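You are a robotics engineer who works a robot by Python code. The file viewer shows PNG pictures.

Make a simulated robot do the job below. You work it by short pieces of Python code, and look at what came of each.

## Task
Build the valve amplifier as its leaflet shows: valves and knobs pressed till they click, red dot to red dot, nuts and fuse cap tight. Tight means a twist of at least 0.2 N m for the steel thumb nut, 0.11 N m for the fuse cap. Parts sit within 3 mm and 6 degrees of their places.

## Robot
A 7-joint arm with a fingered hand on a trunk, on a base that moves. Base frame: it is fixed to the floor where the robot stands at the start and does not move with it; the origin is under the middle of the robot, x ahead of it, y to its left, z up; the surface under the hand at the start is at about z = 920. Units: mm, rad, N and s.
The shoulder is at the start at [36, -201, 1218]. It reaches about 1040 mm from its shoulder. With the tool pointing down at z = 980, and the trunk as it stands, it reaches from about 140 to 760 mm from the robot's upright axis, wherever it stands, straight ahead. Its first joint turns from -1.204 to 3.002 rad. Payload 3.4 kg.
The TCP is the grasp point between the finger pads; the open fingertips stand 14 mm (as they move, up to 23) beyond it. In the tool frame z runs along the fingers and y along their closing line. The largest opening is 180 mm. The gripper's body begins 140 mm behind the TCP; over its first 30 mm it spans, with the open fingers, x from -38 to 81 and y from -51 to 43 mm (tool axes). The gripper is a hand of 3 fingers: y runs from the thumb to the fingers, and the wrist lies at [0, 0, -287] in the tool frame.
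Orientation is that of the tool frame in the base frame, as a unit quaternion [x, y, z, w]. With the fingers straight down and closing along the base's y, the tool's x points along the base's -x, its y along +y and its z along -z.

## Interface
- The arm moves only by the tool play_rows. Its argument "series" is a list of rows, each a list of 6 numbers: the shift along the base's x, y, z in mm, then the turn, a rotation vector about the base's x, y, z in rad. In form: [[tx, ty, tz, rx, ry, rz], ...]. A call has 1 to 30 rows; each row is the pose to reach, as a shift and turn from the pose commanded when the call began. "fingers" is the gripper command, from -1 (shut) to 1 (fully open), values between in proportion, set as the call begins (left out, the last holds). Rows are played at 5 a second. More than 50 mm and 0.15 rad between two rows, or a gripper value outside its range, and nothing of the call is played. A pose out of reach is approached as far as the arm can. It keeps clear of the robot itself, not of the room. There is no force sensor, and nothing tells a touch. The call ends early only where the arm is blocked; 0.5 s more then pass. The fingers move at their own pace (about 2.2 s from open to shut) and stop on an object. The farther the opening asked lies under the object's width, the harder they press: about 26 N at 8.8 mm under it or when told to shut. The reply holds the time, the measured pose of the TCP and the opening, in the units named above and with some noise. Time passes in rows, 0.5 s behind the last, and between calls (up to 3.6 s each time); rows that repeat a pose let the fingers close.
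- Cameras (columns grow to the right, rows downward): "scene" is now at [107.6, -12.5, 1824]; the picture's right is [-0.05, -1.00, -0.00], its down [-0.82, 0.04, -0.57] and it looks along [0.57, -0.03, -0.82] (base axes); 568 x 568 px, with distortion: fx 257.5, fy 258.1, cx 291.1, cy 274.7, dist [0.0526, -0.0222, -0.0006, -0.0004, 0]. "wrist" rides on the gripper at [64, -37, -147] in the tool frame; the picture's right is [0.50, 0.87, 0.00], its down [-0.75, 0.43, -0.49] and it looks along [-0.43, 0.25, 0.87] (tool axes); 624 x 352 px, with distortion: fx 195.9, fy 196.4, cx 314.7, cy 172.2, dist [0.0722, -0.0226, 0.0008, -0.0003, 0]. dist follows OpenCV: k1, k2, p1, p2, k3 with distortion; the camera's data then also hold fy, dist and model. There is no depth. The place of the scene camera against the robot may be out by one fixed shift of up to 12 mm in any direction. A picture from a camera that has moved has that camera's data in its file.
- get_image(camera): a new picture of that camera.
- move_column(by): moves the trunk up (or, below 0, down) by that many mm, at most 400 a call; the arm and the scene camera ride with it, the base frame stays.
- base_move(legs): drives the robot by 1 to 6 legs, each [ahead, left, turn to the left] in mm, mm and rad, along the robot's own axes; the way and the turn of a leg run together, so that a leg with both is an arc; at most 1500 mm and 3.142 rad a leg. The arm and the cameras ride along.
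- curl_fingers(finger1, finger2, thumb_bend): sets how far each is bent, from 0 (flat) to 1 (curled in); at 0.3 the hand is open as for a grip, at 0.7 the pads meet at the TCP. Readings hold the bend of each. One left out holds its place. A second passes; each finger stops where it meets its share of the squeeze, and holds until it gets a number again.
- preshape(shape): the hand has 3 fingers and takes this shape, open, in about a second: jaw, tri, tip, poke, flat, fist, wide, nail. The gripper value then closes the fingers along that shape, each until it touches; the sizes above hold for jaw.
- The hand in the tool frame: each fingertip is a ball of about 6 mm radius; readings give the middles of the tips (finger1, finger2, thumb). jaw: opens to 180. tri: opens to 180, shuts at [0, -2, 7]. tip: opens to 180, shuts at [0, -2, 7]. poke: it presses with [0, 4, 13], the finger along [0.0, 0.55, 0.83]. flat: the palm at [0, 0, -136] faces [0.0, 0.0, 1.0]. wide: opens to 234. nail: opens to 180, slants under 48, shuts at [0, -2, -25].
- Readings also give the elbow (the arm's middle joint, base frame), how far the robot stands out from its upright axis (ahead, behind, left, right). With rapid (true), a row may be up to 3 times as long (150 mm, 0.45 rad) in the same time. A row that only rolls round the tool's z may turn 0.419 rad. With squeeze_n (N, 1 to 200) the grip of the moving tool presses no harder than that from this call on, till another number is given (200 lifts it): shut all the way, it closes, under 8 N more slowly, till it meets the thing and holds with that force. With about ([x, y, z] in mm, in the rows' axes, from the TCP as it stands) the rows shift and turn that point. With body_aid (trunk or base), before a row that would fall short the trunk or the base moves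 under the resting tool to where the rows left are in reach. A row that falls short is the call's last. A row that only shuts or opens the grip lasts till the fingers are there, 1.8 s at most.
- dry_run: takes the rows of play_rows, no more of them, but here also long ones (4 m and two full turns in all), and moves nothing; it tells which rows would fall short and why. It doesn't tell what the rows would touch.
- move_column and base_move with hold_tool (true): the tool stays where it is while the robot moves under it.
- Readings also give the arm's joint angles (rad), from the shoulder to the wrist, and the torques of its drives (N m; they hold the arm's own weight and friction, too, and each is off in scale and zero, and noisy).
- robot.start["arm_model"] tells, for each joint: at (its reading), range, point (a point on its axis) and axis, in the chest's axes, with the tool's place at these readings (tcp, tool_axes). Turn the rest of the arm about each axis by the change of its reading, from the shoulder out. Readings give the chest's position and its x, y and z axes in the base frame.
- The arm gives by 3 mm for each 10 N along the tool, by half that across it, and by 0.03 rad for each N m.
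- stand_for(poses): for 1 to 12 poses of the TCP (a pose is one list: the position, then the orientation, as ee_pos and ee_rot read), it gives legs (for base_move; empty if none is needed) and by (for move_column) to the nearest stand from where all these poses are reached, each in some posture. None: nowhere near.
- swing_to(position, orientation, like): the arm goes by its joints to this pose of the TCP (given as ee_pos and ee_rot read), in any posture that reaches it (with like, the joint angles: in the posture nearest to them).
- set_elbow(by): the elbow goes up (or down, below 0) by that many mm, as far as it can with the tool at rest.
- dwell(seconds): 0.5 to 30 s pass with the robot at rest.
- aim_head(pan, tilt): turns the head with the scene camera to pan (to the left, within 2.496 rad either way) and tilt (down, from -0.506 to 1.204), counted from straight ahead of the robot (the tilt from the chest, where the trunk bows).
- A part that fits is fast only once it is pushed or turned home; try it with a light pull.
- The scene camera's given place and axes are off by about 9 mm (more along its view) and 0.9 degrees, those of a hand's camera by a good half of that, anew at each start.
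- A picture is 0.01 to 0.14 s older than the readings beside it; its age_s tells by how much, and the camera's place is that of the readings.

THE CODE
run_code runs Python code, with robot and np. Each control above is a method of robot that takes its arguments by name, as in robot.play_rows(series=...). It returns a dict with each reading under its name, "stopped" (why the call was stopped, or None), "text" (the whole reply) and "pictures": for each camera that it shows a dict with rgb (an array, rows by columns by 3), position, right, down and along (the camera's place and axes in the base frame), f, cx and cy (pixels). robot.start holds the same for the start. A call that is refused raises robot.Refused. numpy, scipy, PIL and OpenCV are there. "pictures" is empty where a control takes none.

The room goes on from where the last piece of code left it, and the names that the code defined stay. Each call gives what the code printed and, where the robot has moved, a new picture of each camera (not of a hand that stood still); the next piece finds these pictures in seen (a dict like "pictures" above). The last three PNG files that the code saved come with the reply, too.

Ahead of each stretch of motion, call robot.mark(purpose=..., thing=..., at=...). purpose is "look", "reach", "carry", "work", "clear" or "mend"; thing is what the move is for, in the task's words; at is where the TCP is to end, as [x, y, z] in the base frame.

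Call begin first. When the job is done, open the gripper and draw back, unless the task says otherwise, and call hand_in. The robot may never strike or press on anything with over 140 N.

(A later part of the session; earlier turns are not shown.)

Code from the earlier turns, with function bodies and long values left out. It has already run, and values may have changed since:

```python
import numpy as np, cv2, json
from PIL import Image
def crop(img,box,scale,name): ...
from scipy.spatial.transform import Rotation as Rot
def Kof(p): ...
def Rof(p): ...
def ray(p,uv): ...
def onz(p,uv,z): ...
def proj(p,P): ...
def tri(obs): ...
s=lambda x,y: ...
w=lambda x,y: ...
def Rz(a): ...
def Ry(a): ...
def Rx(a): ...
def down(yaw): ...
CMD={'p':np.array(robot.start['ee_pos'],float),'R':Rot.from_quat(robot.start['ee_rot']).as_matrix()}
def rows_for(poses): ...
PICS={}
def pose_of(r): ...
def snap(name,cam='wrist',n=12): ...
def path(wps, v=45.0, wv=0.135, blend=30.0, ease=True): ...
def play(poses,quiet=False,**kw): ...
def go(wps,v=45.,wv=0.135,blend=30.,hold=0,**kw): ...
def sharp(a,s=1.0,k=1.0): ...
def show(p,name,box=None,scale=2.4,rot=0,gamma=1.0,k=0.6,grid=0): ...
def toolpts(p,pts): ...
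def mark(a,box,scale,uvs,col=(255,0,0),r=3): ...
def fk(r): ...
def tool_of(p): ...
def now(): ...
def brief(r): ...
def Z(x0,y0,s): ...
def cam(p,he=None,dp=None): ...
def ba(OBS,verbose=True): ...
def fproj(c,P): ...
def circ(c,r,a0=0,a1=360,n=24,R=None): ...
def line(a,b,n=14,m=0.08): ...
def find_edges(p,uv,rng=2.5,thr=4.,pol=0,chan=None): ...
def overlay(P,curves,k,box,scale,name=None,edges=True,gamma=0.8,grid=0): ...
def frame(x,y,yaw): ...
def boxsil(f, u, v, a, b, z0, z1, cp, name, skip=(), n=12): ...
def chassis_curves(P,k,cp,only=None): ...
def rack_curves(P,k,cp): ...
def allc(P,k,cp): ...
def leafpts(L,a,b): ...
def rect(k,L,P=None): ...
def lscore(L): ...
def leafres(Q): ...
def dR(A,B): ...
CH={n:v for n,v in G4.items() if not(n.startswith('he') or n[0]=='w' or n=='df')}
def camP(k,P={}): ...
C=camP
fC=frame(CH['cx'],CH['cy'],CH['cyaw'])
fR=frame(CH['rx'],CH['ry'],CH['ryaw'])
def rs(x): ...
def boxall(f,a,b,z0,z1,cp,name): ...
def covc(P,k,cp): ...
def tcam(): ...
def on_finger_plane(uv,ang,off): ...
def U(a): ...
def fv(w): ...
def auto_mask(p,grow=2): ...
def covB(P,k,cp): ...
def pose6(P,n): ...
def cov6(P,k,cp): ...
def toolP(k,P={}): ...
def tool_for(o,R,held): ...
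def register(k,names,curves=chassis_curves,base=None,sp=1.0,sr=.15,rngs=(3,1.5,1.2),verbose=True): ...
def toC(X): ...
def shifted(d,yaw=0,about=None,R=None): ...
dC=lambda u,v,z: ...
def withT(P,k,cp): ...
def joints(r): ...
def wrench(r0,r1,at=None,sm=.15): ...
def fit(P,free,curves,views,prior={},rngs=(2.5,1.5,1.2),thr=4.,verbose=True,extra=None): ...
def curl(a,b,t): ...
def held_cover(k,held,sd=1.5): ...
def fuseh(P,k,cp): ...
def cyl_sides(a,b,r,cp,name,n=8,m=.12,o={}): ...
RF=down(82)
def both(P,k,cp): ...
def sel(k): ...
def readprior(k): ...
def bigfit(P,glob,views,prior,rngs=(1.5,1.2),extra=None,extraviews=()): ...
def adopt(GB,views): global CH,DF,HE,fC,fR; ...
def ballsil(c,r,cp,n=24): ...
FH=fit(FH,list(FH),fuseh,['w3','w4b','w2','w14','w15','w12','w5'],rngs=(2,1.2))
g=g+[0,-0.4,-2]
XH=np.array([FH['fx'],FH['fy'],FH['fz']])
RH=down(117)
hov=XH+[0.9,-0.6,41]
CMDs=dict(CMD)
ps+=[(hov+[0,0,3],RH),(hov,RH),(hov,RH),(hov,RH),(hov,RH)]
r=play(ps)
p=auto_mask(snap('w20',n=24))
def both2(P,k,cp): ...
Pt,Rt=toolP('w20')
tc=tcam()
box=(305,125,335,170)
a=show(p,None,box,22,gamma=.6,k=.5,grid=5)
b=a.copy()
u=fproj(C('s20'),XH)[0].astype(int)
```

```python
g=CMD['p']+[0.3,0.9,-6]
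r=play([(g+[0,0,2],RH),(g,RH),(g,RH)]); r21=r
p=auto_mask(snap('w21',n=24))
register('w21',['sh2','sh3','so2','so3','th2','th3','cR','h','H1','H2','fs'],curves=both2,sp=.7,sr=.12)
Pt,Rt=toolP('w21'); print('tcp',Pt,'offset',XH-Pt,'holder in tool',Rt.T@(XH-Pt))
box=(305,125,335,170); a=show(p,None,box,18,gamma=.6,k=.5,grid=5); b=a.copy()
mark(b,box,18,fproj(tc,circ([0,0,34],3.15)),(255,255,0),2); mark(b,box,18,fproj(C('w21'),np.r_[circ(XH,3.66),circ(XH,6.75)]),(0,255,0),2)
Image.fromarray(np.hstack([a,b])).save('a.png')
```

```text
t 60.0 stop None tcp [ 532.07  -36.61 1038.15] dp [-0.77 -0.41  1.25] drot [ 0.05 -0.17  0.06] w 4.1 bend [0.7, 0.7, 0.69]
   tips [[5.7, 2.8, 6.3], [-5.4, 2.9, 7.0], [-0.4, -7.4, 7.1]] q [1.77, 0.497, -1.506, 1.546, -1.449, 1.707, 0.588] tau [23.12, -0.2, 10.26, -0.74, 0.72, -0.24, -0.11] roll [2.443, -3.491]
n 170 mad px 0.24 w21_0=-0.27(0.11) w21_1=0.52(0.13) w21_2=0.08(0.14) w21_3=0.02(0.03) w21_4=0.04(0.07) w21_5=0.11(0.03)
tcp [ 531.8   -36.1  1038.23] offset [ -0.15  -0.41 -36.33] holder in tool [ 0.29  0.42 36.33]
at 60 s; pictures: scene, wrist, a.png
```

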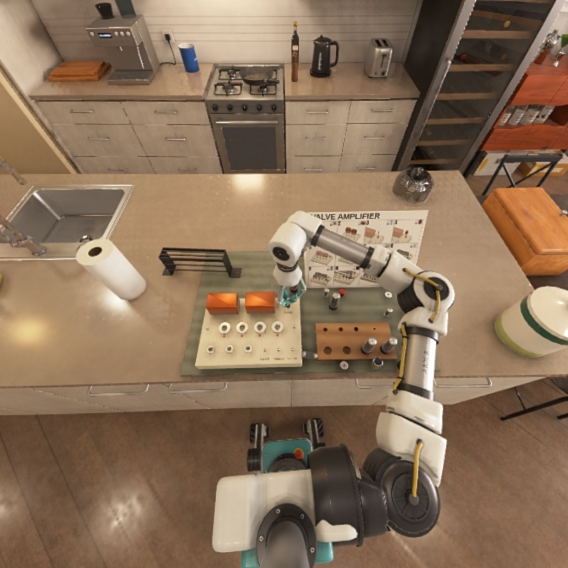

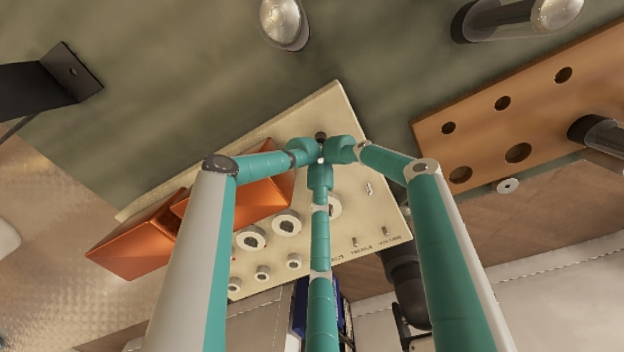

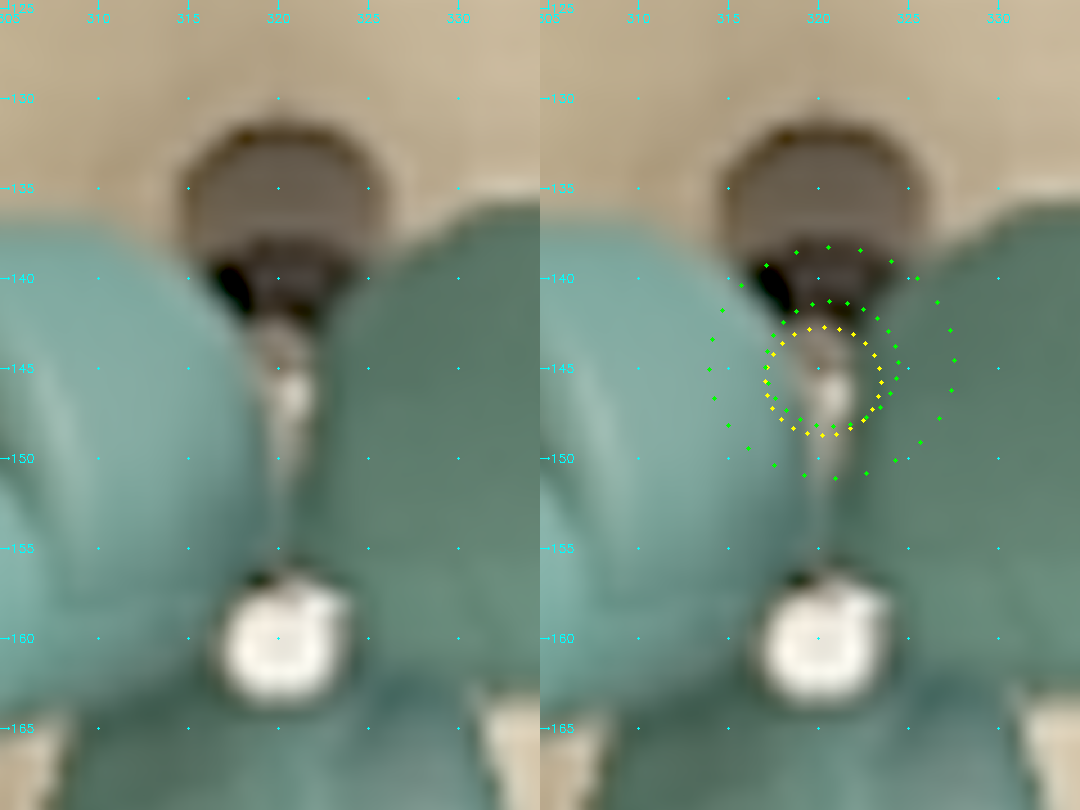

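```python
g=CMD['p']+[-0.25,-0.55,0]
r=play([(g-[0,0,z],RH) for z in (0.5,2,4.5,8,8)]); print(wrench(r21,r,XH)[0])
p=auto_mask(snap('w22',n=24))
register('w22',['sh2','sh3','so2','so3','th2','th3','cR','h','H1','H2','fs'],curves=both2,sp=.7,sr=.12)
Pt,Rt=toolP('w22'); print('tcp',Pt,'offset',XH-Pt)
Image.fromarray(np.hstack([show(PICS[k],None,box,18,gamma=.6,k=.5,grid=5) for k in('w21','w22')])).save('a.png')
```

```text
t 61.4 stop None tcp [ 531.84  -36.5  1029.16] dp [-0.76  0.26  0.26] drot [ 0.   -0.13  0.12] w 4.1 bend [0.7, 0.7, 0.69]
   tips [[6.7, 3.4, 7.5], [-5.2, 3.6, 7.4], [-0.4, -7.4, 7.1]] q [1.759, 0.501, -1.51, 1.553, -1.457, 1.696, 0.592] tau [23.36, -0.55, 10.37, -0.42, 0.68, -0.26, -0.11] roll [2.443, -3.491]
[-0.01 -0.11 -0.13  0.03  0.04 -0.  ]
n 165 mad px 0.26 w22_0=-0.16(0.10) w22_1=0.89(0.13) w22_2=0.75(0.14) w22_3=0.04(0.03) w22_4=0.08(0.07) w22_5=0.06(0.03)
tcp [ 531.67  -35.6  1029.91] offset [ -0.02  -0.9  -28.01]
at 61 s; pictures: scene, wrist, a.png
```

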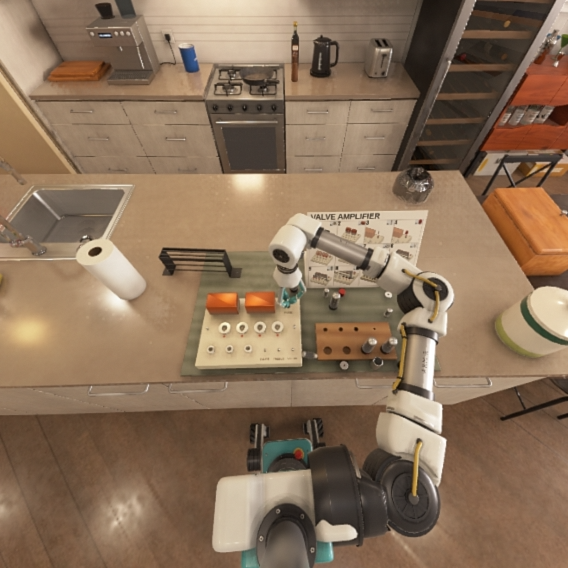

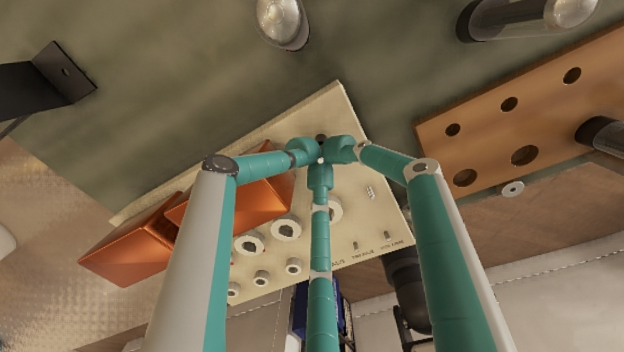

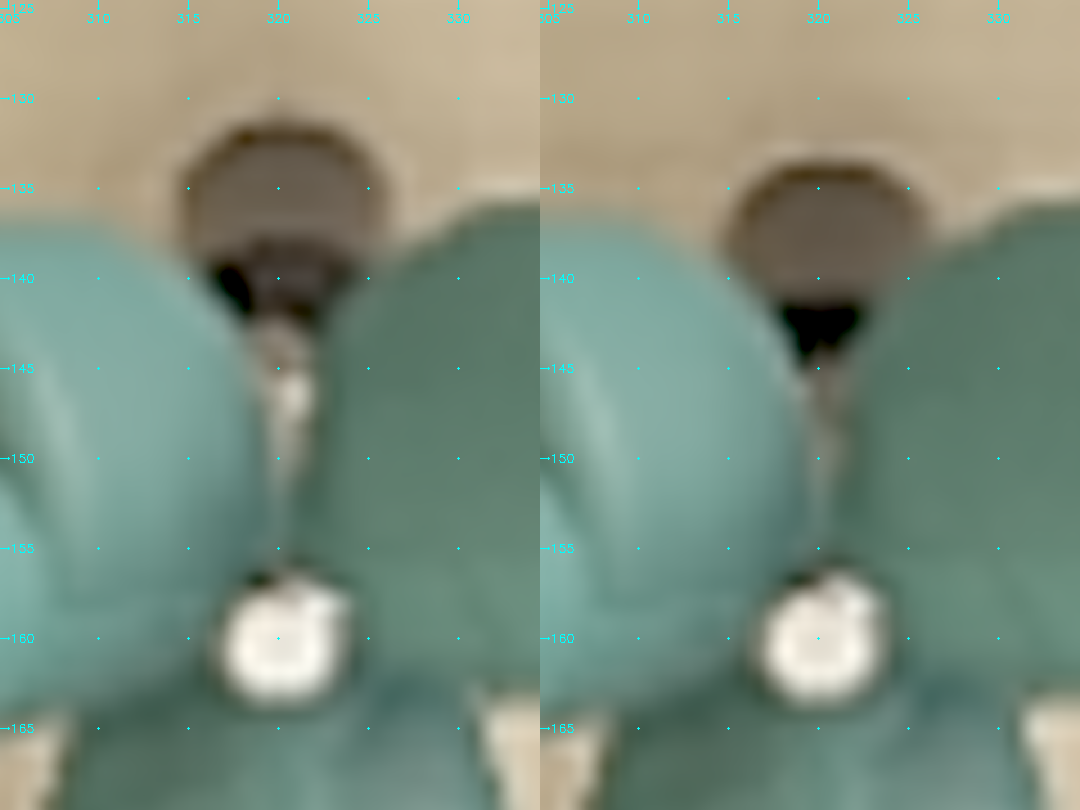

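```python
g=CMD['p']+[0,-0.7,0]
r=play([(g-[0,0,z],RH) for z in (4,9,12)],quiet=True); print(wrench(r21,r,XH)[0])
robot.mark(purpose='clear',thing='fuse',at=(g+[0,0,12]).tolist())
r=play([(g-[0,0,z],RH) for z in (12,12,6,-8,-12)],fingers=fv(38))
p=auto_mask(snap('w23',n=24))
register('w23',['sh2','sh3','so2','so3','th2','th3','cR','h','H1','H2','fs'],curves=both2,sp=.7,sr=.12)
box=(300,120,340,170); a=show(p,None,box,16,gamma=.6,k=.5,grid=5); b=a.copy()
mark(b,box,16,fproj(C('w23'),np.r_[circ(XH,6.75),[XH+[0,0,z] for z in (0,5,10,15)]]),(0,255,0),2)
Image.fromarray(np.hstack([a,b])).save('a.png')
def capc(P,k,cp):
    c=np.array([P['x'],P['y'],P['z']]); az=np.degrees(np.arctan2(*(cp-c)[[1,0]])); o={'chan':[1,-1,0]}
    d={'top':(circ(c,P['R'],az+100,az+260,14),o),'topn':(circ(c,P['R'],az-70,az+70,10),{'w':.7}),'bot':(circ([c[0],c[1],P['z0']],P['R'],az-70,az+70,12),o)}
    d.update(cyl_sides([c[0],c[1],P['z0']],c,P['R'],cp,'s',6,.15,o)); return d
for k in('w18','w19'): register(k,['h1','h2','h3','H2','rR','rB'],curves=both,sp=.7,sr=.12,verbose=False)
CP=fit({'x':596.,'y':-251.3,'z':954.5,'R':10.5,'z0':932.},['x','y','z','R','z0'],capc,['w0','w17','w18','w19'],rngs=(3,2,1.2))
tl=[]
for k in ['w0','w17','w19']:
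    u=fproj(C(k),[CP['x'],CP['y'],944])[0].astype(int); tl.append(overlay(CP,capc,k,(u[0]-28,u[1]-24,u[0]+28,u[1]+24),9))
Image.fromarray(np.hstack(tl)).save('b.png')
```

```text
[ 0.11  0.07 -0.66  0.02  0.04  0.06]
t 64.8 stop None tcp [ 532.34  -36.63 1041.26] dp [-0.25  0.82  0.36] drot [ 0.09 -0.28  0.08] w 39.0 bend [0.62, 0.62, 0.61]
   tips [[21.9, 11.7, 7.0], [-20.9, 11.8, 7.3], [-0.1, -25.2, 6.8]] q [1.772, 0.499, -1.499, 1.546, -1.447, 1.714, 0.588] tau [24.01, -0.89, 10.8, -0.89, 0.86, -0.07, -0.1] roll [2.443, -3.491]
n 171 mad px 0.23 w23_0=-0.62(0.11) w23_1=-0.32(0.10) w23_2=-0.60(0.16) w23_3=0.03(0.03) w23_4=0.11(0.08) w23_5=0.06(0.02)
n 48 mad px 0.15 x=604.08(3401.00) y=-252.33(267.61) z=938.15(7002.38) R=11.89(195.97) z0=915.51(7375.11)
at 65 s; pictures: scene, wrist, a.png, b.png
```

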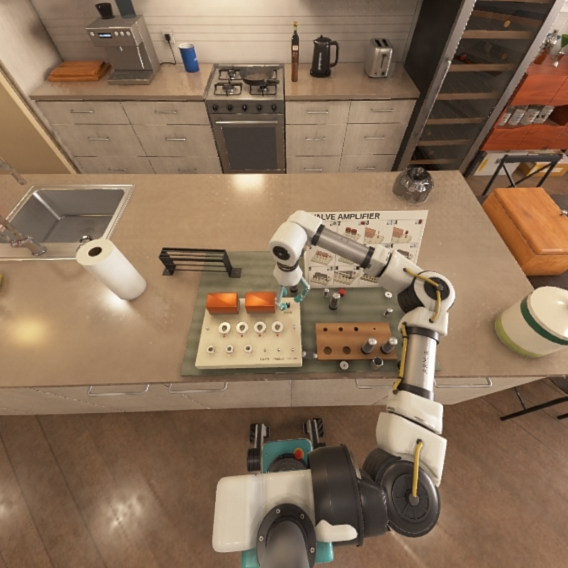

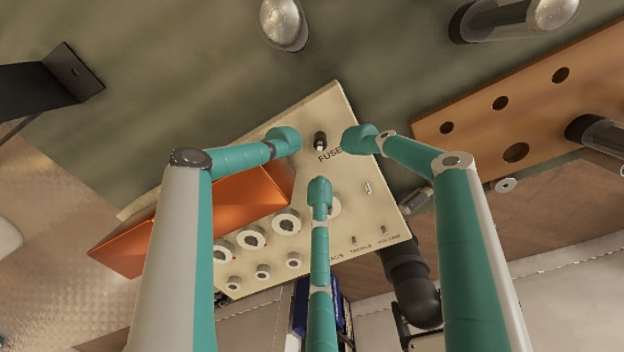

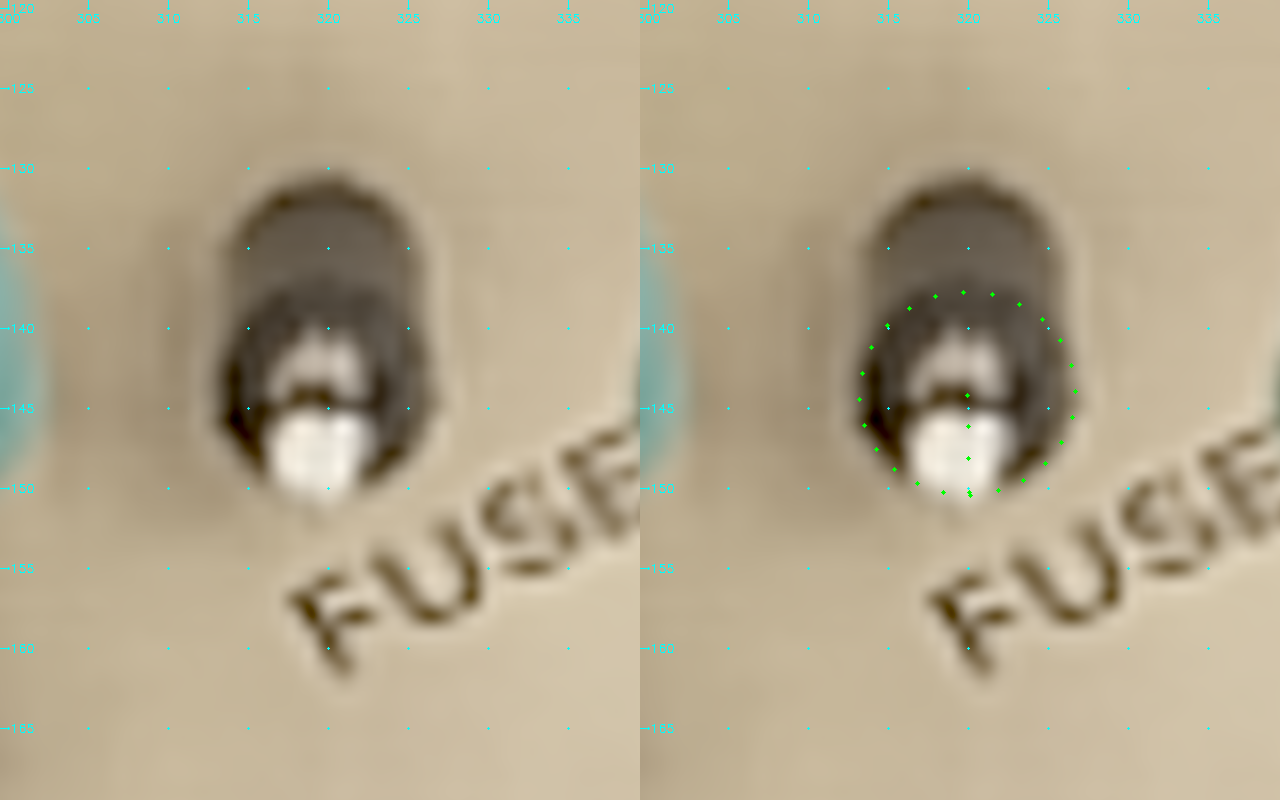

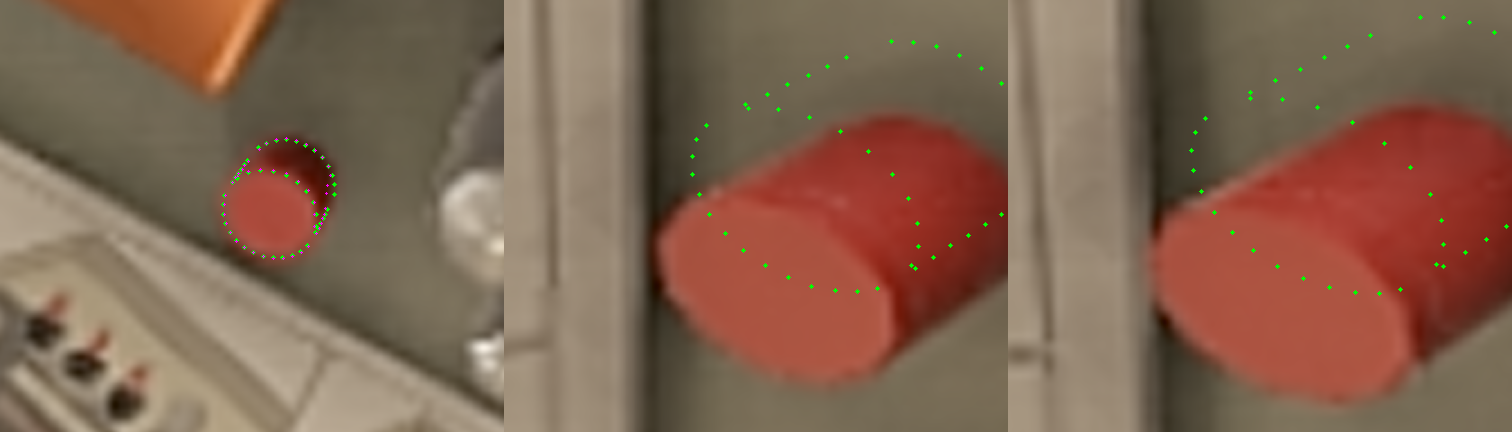

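```python
FT=np.array([[5,51.1,-68.2,33.5,-18.7],[24,61.6,-71.9,49.4,-21.2],[62,76.1,-80.1,76.7,-31.1],[96,75.9,-80,90.7,-33.9]])
FANG=(30,150,-90)
def finger_spheres(rs):
    out=[]
    for r,a in zip(rs,FANG):
        pr_,pz,dr,dz=[np.interp(r,FT[:,0],FT[:,i]) for i in range(1,5)]; e=U(a); Pn=lambda r,z:e*r+[0,0,z]
        B,Pp,D,T=Pn(29,-146),Pn(pr_,pz),Pn(dr,dz),Pn(r,7)
        for t in np.linspace(0,1,12): out.append((*(B+(Pp-B)*t),9.)); out.append((*(Pp+(D-Pp)*t),8.5-t))
        for t,rad in ((0,6),(.12,8.5),(.25,11),(.4,11.5),(.55,10.5),(.75,7)): out.append((*(T+(D-T)*t),rad))
    return np.array(out)
def auto_mask(p,grow=2):
    a=p['f32']; m=(((a[...,1]-a[...,0])>12)&((a[...,2]-a[...,0])>4)).astype(np.uint8); tc=tcam()
    rs=[np.hypot(t[0],t[1]) for t in p['read']['fingertips']]
    for s in finger_spheres(rs):
        if (s[:3]-tc['position'])@tc['along']<25: continue
        uv=fproj(tc,ballsil(s[:3],s[3]+.5,tc['position'],16))
        if np.abs(uv).max()<1200: cv2.fillConvexPoly(m,cv2.convexHull(uv.astype(np.int32)),1)
    p['mask']=cv2.dilate(m,np.ones((2*grow+1,2*grow+1),np.uint8)); return p
for k in('w5','w12','w17','w18','w19','w20','w21','w22','w23'): auto_mask(PICS[k])
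CP=fit({'x':596.,'y':-251.3,'z':954.5,'R':10.5,'z0':932.},['x','y','z','R','z0'],capc,['w0','w17','w18','w19'],rngs=(4,2,1.2))
tl=[]
for k in ['w0','w17','w19']:
    u=fproj(C(k),[CP['x'],CP['y'],944])[0].astype(int); tl.append(overlay(CP,capc,k,(u[0]-28,u[1]-24,u[0]+28,u[1]+24),9))
Image.fromarray(np.hstack(tl)).save('b.png')
Image.fromarray(np.hstack([(PICS[k]['rgb']*(1-.5*PICS[k]['mask'][...,None])).astype(np.uint8) for k in('w23','w5')])).save('a.png')
```

```text
n 191 mad px 0.22 x=596.19(0.11) y=-251.62(0.13) z=954.02(0.15) R=11.47(0.04) z0=930.13(0.19)
at 65 s; pictures: b.png, a.png
```

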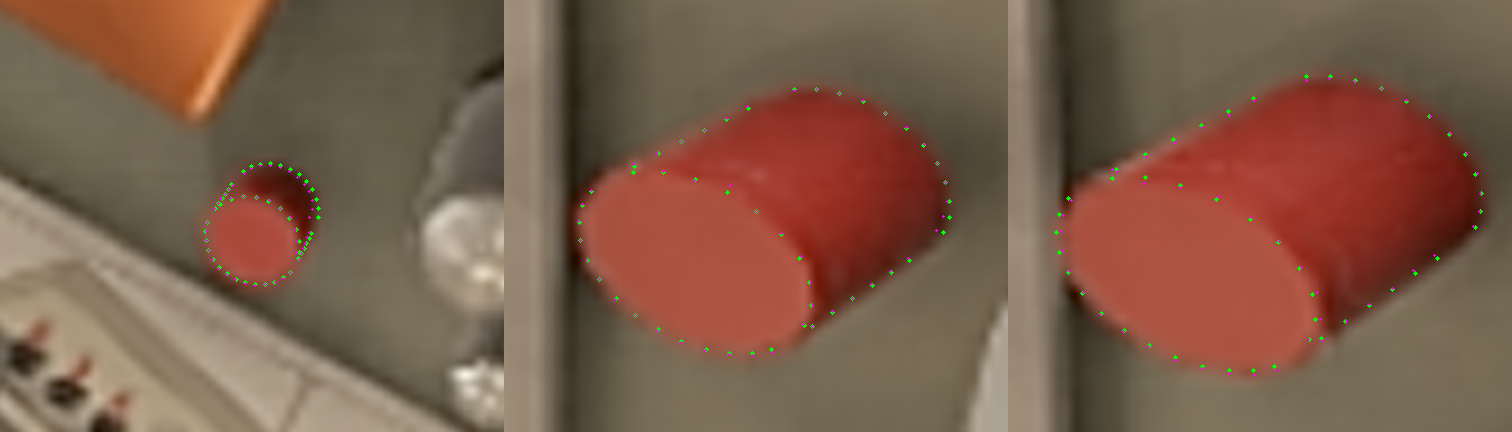

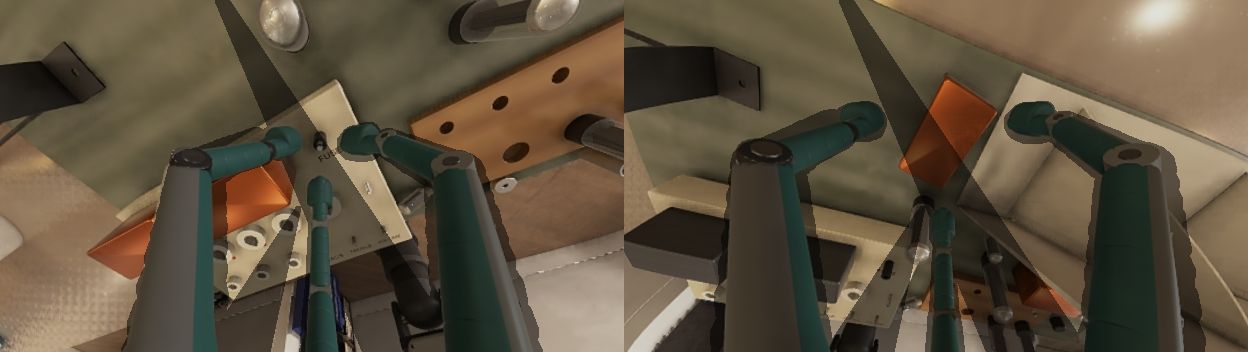

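```python
def auto_mask(p,grow=2):
    a=p['f32']; m=(((a[...,1]-a[...,0])>12)&((a[...,2]-a[...,0])>4)).astype(np.uint8); tc=tcam(); Rc=np.array([tc['right'],tc['down'],tc['along']])
    for s in finger_spheres([np.hypot(t[0],t[1]) for t in p['read']['fingertips']]):
        X=ballsil(s[:3],s[3],tc['position'],16); c=(X-tc['position'])@Rc.T
        if c[:,2].min()<10 or (np.hypot(c[:,0],c[:,1])/c[:,2]).max()>2.1: continue
        cv2.fillConvexPoly(m,cv2.convexHull(fproj(tc,X).astype(np.int32)),1)
    p['mask']=cv2.dilate(m,np.ones((2*grow+1,2*grow+1),np.uint8)); return p
for k in('w5','w12','w17','w18','w19','w20','w21','w22','w23'): auto_mask(PICS[k])
ZM=930.
def cyl(x,y,r,z1,z0=ZM): return ('c',np.array([x,y]),r,z0,z1)
def box_(c,yaw,a,b,z1,z0=ZM): return ('b',np.array(c[:2]),yaw,a,b,z0,z1)
OB={'mat':box_([600,0],0,300,900,ZM,800),'chassis':box_(fC([0,0,0]),CH['cyaw'],120,170,980),'rack':box_(fR([-40,-42.5,0]),CH['ryaw'],65,133,945.6),
 'cover1':box_(fC([82,100,0]),CH['cyaw'],27.6,50.6,1037),'cover2':box_(fC([82.3,-30,0]),CH['cyaw'],27.6,50.6,1037),'holder':cyl(*XH[:2],6.7,1012),
 'bigA':cyl(539,-207,16.5,1031),'bigB':cyl(624.5,-64.5,16.5,1031),'bigC':cyl(*fR([-75,-75,0])[:2],16.5,1035),'bigD':cyl(*fR([-75,-140,0])[:2],16.5,1035),
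 'smallA':cyl(493.3,-399.8,11,984),'smallB':cyl(590,-186,11,984),'cap':cyl(CP['x'],CP['y'],11.5,954),'nutB':cyl(577,-429,15,943),'nutF':cyl(322.7,-209,15,943),
 'shieldA':cyl(513,-482,16,983),'shieldB':cyl(408,-503,16,983),'shieldC':cyl(319,-310,16,983),'knobA':cyl(459,-501.5,15,947),'knobB':cyl(379,-439.5,15,947),'knobC':cyl(313,-401.5,15,947),
 'cage':box_([725,310],-2,30,170,1075),'leaflet':('l',),'towel':cyl(640,560,70,1200)}
for i in range(4): OB['sock%d'%(i+1)]=cyl(*fC([0,(1.5-i)*60,0])[:2],20,992)
for i in range(3): OB['ssock%d'%(i+1)]=cyl(*fC([-72,65+(1-i)*60,0])[:2],12,992)
def sdf(o,X):
    if o[0]=='c': q=np.c_[np.linalg.norm(X[:,:2]-o[1],axis=1)-o[2],np.abs(X[:,2]-(o[3]+o[4])/2)-(o[4]-o[3])/2]
    elif o[0]=='b':
        L=(X[:,:2]-o[1])@Rz(o[2])[:2,:2]; q=np.c_[np.abs(L[:,0])-o[3],np.abs(L[:,1])-o[4],np.abs(X[:,2]-(o[5]+o[6])/2)-(o[6]-o[5])/2]
    else:
        L=(CH['lx'],CH['lt'],CH['ly']); O_=leafpts(L,np.array(0.),np.array(143.)); ea=leafpts(L,np.array(1.),np.array(143.))-O_; eb=leafpts(L,np.array(0.),np.array(144.))-O_
        D=X-O_; q=np.c_[np.abs(D@ea-5)-210,np.abs(D@eb)-155,np.abs(D@np.cross(ea,eb))-1]
    return np.linalg.norm(np.maximum(q,0),axis=1)+np.minimum(q.max(1),0)
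BODY=np.array([(0,0,z,44.) for z in (-180,-200,-240,-287)]+[(*(U(a)*30+[0,0,-152]),14.) for a in range(0,360,30)]+[(64,-37,-160,22.)])
def clear(poses,r,skip=(),held=None,top=4):
    rs=[r]*3 if np.isscalar(r) else r; S=np.r_[finger_spheres(rs),BODY]
    if held is not None: S=np.r_[S,held]
    best={}; prev=(CMD['p'],CMD['R'])
    for i,(p,R) in enumerate(poses):
        for t in ((.33,.66,1) if len(poses)>1 and i>0 else (1,)):
            pp=prev[0]+(np.array(p)-prev[0])*t; RR=Rot.from_rotvec(Rot.from_matrix(R@prev[1].T).as_rotvec()*t).as_matrix()@prev[1]; X=S[:,:3]@RR.T+pp
            for n,o in OB.items():
                if n in skip: continue
                d=float((sdf(o,X)-S[:,3]).min())
                if d<best.get(n,(1e9,))[0]: best[n]=(round(d,1),i)
        prev=(np.array(p,float),R)
    out=sorted(best.items(),key=lambda x:x[1][0])[:top]; print('clear',out); return out[0][1][0]
BIAS=np.array([0.8,-0.6,-1.0])  # command minus where the arm settles
XC=np.array([CP['x'],CP['y'],954.]); RCp=down(147)
ps=path([(CMD['p']+[8,-25,26],down(122)),(XC+[0,0,116],RCp),(XC+[0,0,22]+BIAS,RCp)],v=40,blend=22)
clear(ps+[(XC+[0,0,2],RCp)],25,skip=('cap',))
```

```text
clear [('leaflet', (9.2, 10)), ('mat', (13.0, 10)), ('bigA', (16.1, 10)), ('smallB', (21.4, 10))]
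at 65 s; pictures: none, as the robot has not moved
```

```python
robot.mark(purpose='reach',thing='fuse cap',at=(XC+[0,0,2]).tolist())
r=play(ps+[ps[-1]]*2)
p=auto_mask(snap('w24',n=16))
c1=fit(CP,['x','y'],capc,['w24'],rngs=(4,2,1.2)); Pt,Rt=toolP('w24'); print(Pt,np.array([c1['x'],c1['y'],954])-Pt)
overlay(c1,capc,'w24',(250,90,390,210),8,'a.png')
```

```text
t 67.3 stop None tcp [ 596.8 -251.7  975.9] dp [-0.19  0.52  0.9 ] drot [0.27 0.06 0.17] w 39.0 bend [0.62, 0.62, 0.61]
   tips [[21.9, 11.7, 7.0], [-20.9, 11.8, 7.3], [-0.1, -25.2, 6.8]] q [1.646, 0.843, -1.504, 1.414, -1.566, 1.658, -0.424] tau [22.28, -0.6, 10.51, 0.24, 0.67, -0.23, -0.04] roll [3.316, -2.443]
n 47 mad px 0.23 x=595.60(0.08) y=-251.57(0.07)
[ 596.8 -251.7  975.9] [ -1.2    0.13 -21.9 ]
at 67 s; pictures: scene, wrist, a.png
```

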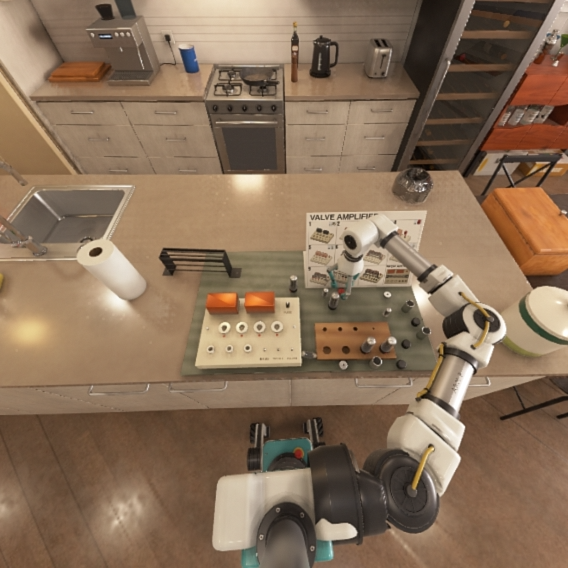

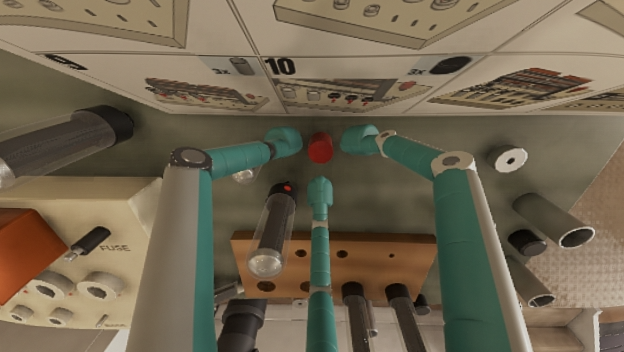

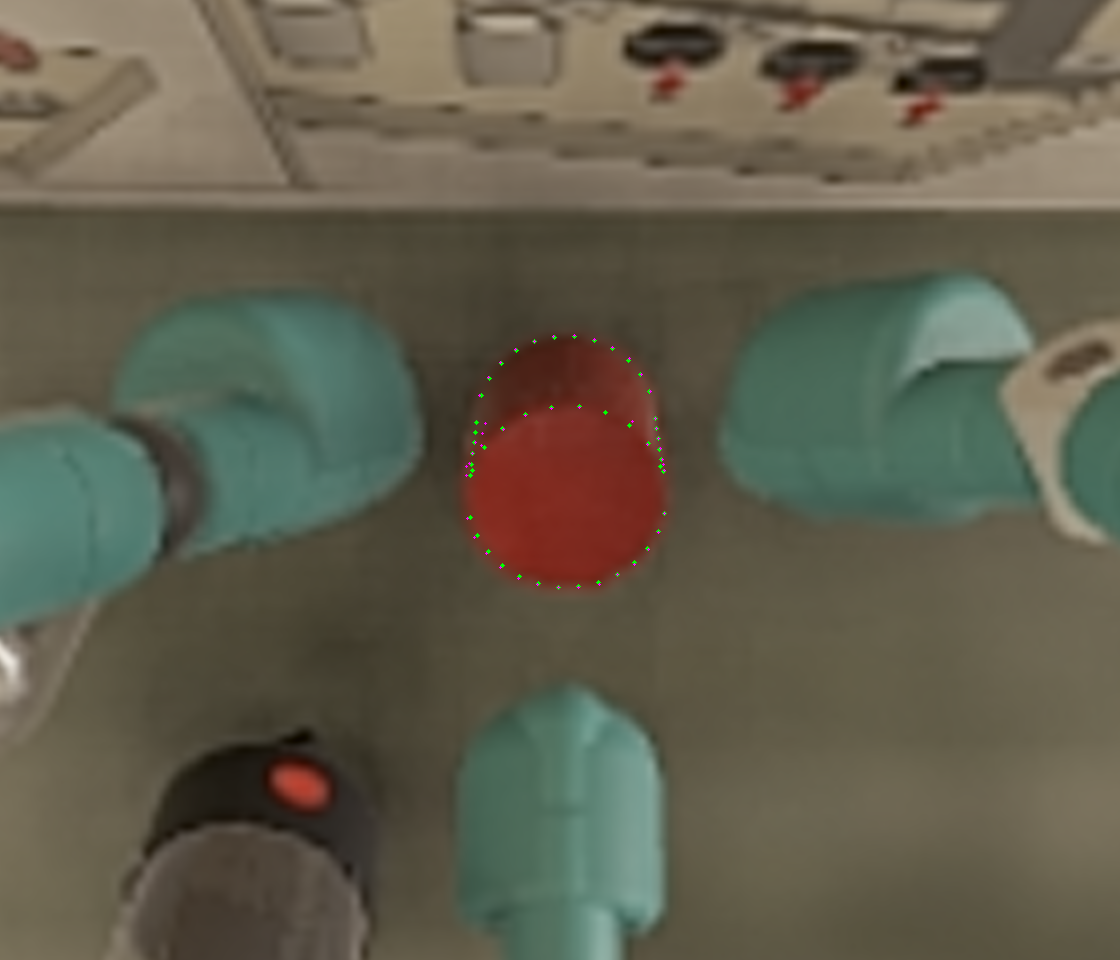

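```python
g=CMD['p']+[-0.8,0.1,956.3-Pt[2]]
r=play([(g+[0,0,10],RCp),(g+[0,0,2],RCp),(g,RCp)],quiet=True,fingers=fv(33))
r=play([(g,RCp)]*5,fingers=-1,squeeze_n=15)
p=auto_mask(snap('w25',n=16),grow=0)
p['mask']=(((p['f32'][...,1]-p['f32'][...,0])>12)).astype(np.uint8)
c2=fit(c1,['x','y','z','z0'],capc,['w25'],{'z':(954,.5),'z0':(930.1,.5)},rngs=(3,2,1.2)); Pt,Rt=toolP('w25'); print(Pt,Rt.T@(np.array([c2['x'],c2['y'],c2['z']])-Pt))
overlay(c2,capc,'w25',(280,115,360,190),12,'a.png')
```

```text
t 70.3 stop None tcp [ 595.83 -251.15  957.09] dp [-0.35  0.98  1.69] drot [0.24 0.13 0.07] w 19.6 bend [0.66, 0.66, 0.66]
   tips [[12.9, 9.0, 6.7], [-12.1, 8.2, 7.2], [0.4, -13.7, 5.8]] q [1.618, 0.85, -1.51, 1.426, -1.58, 1.628, -0.419] tau [22.56, -0.54, 10.55, 0.18, 0.76, -0.18, -0.08] roll [3.316, -2.443]
n 38 mad px 0.40 x=594.82(0.17) y=-251.96(0.09) z=955.38(0.31) z0=929.56(0.42)
[ 595.83 -251.15  957.09] [-0.4   1.24  1.7 ]
at 70 s; pictures: scene, wrist, a.png
```

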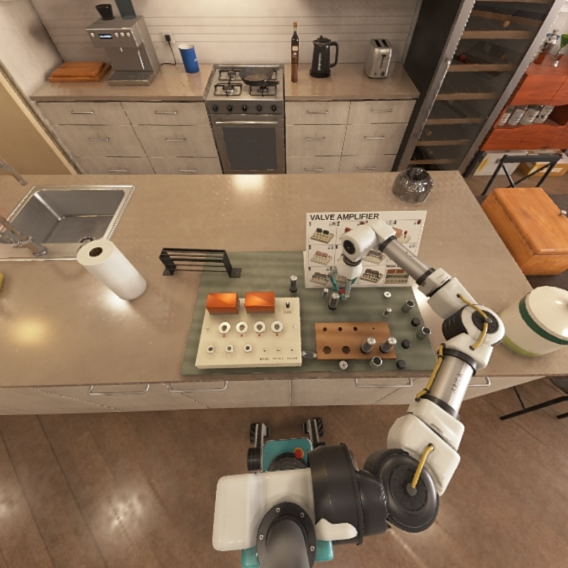

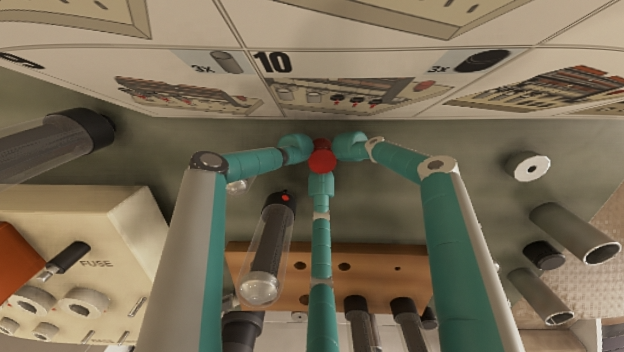

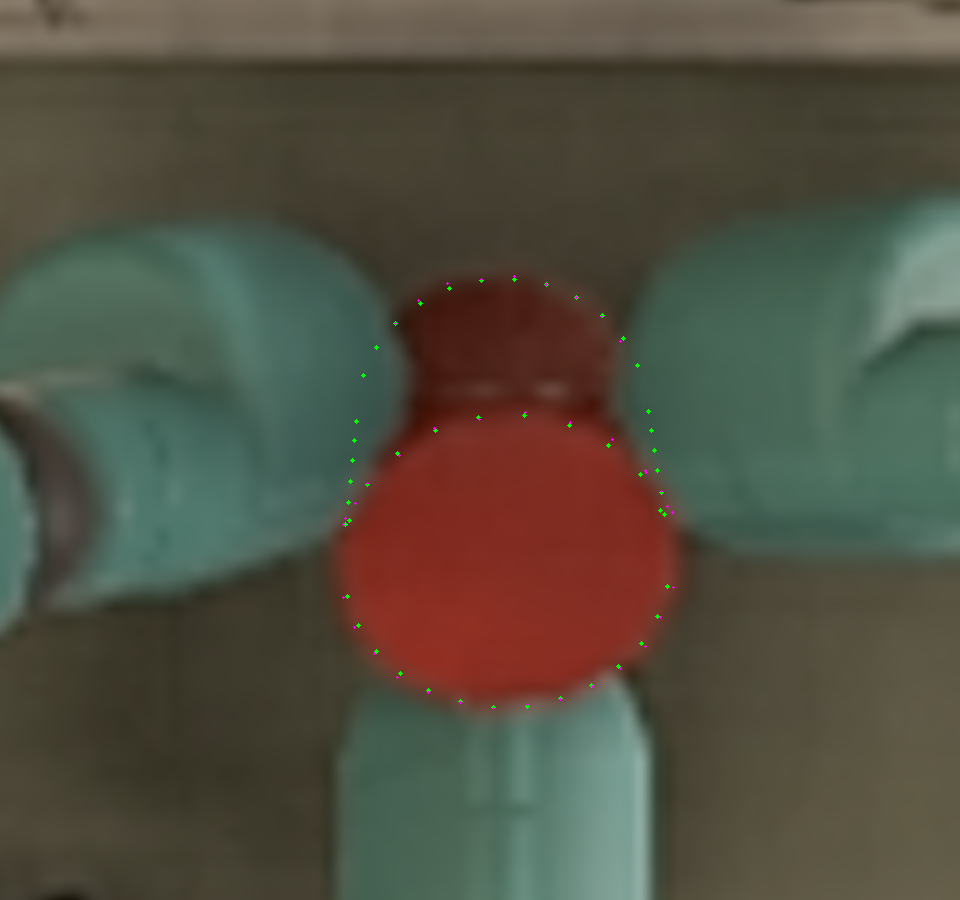

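```python
Rh=down(144); capoff=np.array([0,1.1,0])
hov=np.r_[XH[:2],1042.]-Rh@capoff+BIAS
ps=path([(g+[0,0,120],RCp),(hov+[0,0,34],Rh),(hov+[0,0,5],Rh)],v=40,blend=24)+[(hov,Rh)]*4
clear(ps,15,skip=('cap',),held=[(0,0,16,12.)])
robot.mark(purpose='carry',thing='fuse cap',at=np.r_[XH[:2],1020].tolist())
r=play(ps); r26=r
p=auto_mask(snap('w26',n=20)); show(p,'b.png',grid=0)
```

```text
clear [('holder', (1.0, 11)), ('cover2', (14.5, 14)), ('mat', (17.8, 0)), ('bigA', (17.9, 0))]
t 73.4 stop None tcp [ 534.33  -38.36 1043.42] dp [ 1.24 -2.15  2.42] drot [0.12 0.24 0.27] w 19.9 bend [0.66, 0.67, 0.66]
   tips [[12.9, 8.4, 6.7], [-12.0, 7.7, 5.9], [-0.1, -14.6, 6.6]] q [1.761, 0.496, -1.489, 1.531, -1.45, 1.724, 0.103] tau [23.52, -0.6, 10.45, -0.65, 0.83, -0.15, -0.08] roll [2.967, -2.967]
at 73 s; pictures: scene, wrist, b.png
```

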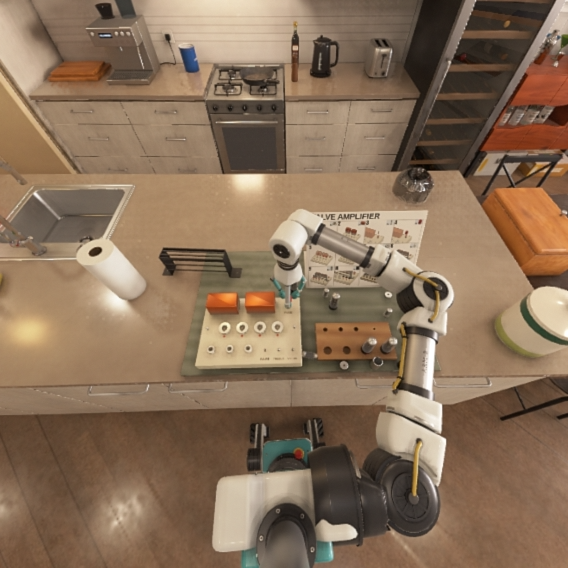

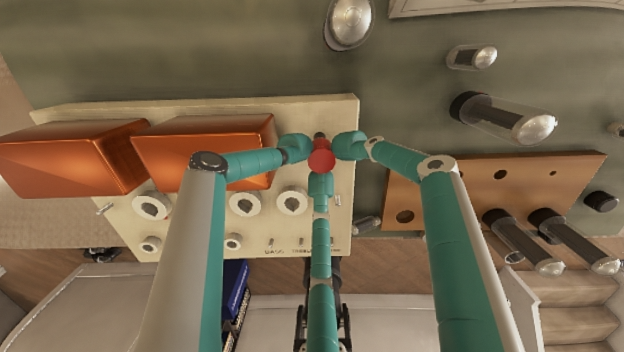

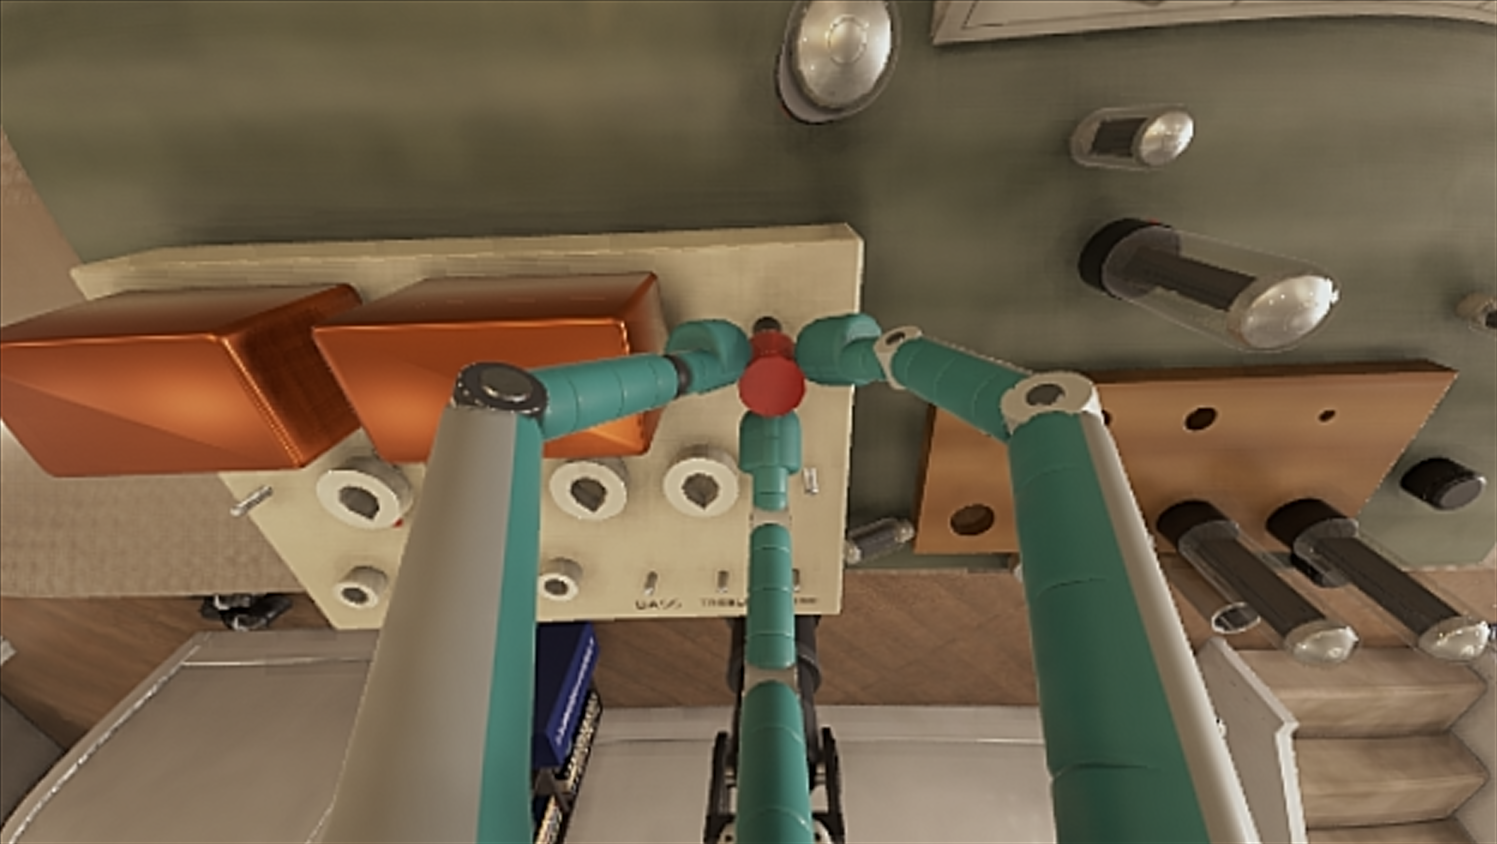

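```python
register('w26',['sh1','sh3','sh4','so1','so3','so4','th1','th3','cR','cF','h3','H1'],curves=both2,sp=.7,sr=.12)
overlay(register.P,register.cf,'w26',(110,80,560,280),3.4,'b.png')
def tealmask(p,g=1):
    a=p['f32']; return cv2.dilate((((a[...,1]-a[...,0])>12)&((a[...,2]-a[...,0])>2)).astype(np.uint8),np.ones((2*g+1,2*g+1),np.uint8))
def as_tool(k):
    # a copy of picture k whose "world" is the tool frame (z flipped up), for held parts
    p=dict(PICS[k]); p['mask']=tealmask(p); p['tool']=True; PICS[k+'T']=p; return k+'T'
_camP=camP
FL=np.diag([-1.,1,-1])
def camP(k,P={}):
    p=PICS[k] if isinstance(k,str) else k
    if p.get('tool'):
        c=tcam(); return {**c,**{n:FL@c[n] for n in('position','right','down','along')}}
    return _camP(k,P)
C=camP
def T2W(k,X): Pt,Rt=toolP(k); return Pt+np.array(X)@FL@Rt.T
def cylc(P,k,cp,o={'chan':[1,-1,0]},sides=True):
    R=Ry(P['ry'])@Rx(P['rx']); c=np.array([P['x'],P['y'],P['z']]); b=c-R[:,2]*P['h']; v=R.T@(cp-c); az=np.degrees(np.arctan2(v[1],v[0]))
    d={'top':(circ(c,P['R'],az+80,az+280,22,R),o),'topn':(circ(c,P['R'],az-60,az+60,10,R),{'w':.5}),'bot':(circ(b,P['R'],az-55,az+55,14,R),o)}
    if sides: d.update(cyl_sides(b,c,P['R'],cp,'s',6,.15,o))
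    return d
hc={'x':0.,'y':1.1,'z':-2.7,'rx':0.,'ry':0.,'h':24.,'R':11.8}
for k in('w25','w26'):
    h=fit(hc,['x','y','z','rx','ry','R'],cylc,[as_tool(k)],{'z':(-2.7,.5),'rx':(0,2),'ry':(0,2)},rngs=(2,1.2))
R_=Ry(h['ry'])@Rx(h['rx']); c=np.array([h['x'],h['y'],h['z']])
print('tcp',toolP('w26')[0],'top',T2W('w26',c)-XH,'bottom',T2W('w26',c-24*R_[:,2])-XH)
overlay(h,cylc,'w26T',(290,120,350,185),14,'a.png')
```

```text
n 148 mad px 0.19 w26_0=-0.39(0.12) w26_1=0.55(0.13) w26_2=-0.91(0.14) w26_3=0.09(0.02) w26_4=0.06(0.06) w26_5=0.01(0.03)
n 38 mad px 0.13 x=0.71(0.24) y=1.60(0.18) z=-2.71(0.50) rx=-2.04(0.66) ry=0.56(0.54) R=11.90(0.07)
n 39 mad px 0.12 x=0.56(0.24) y=0.98(0.18) z=-2.67(0.50) rx=-2.00(0.66) ry=-0.04(0.51) R=11.82(0.07)
tcp [ 533.94  -37.82 1042.51] top [ 1.25 -1.77 37.95] bottom [ 1.6  -1.   13.96]
at 73 s; pictures: b.png, a.png
```

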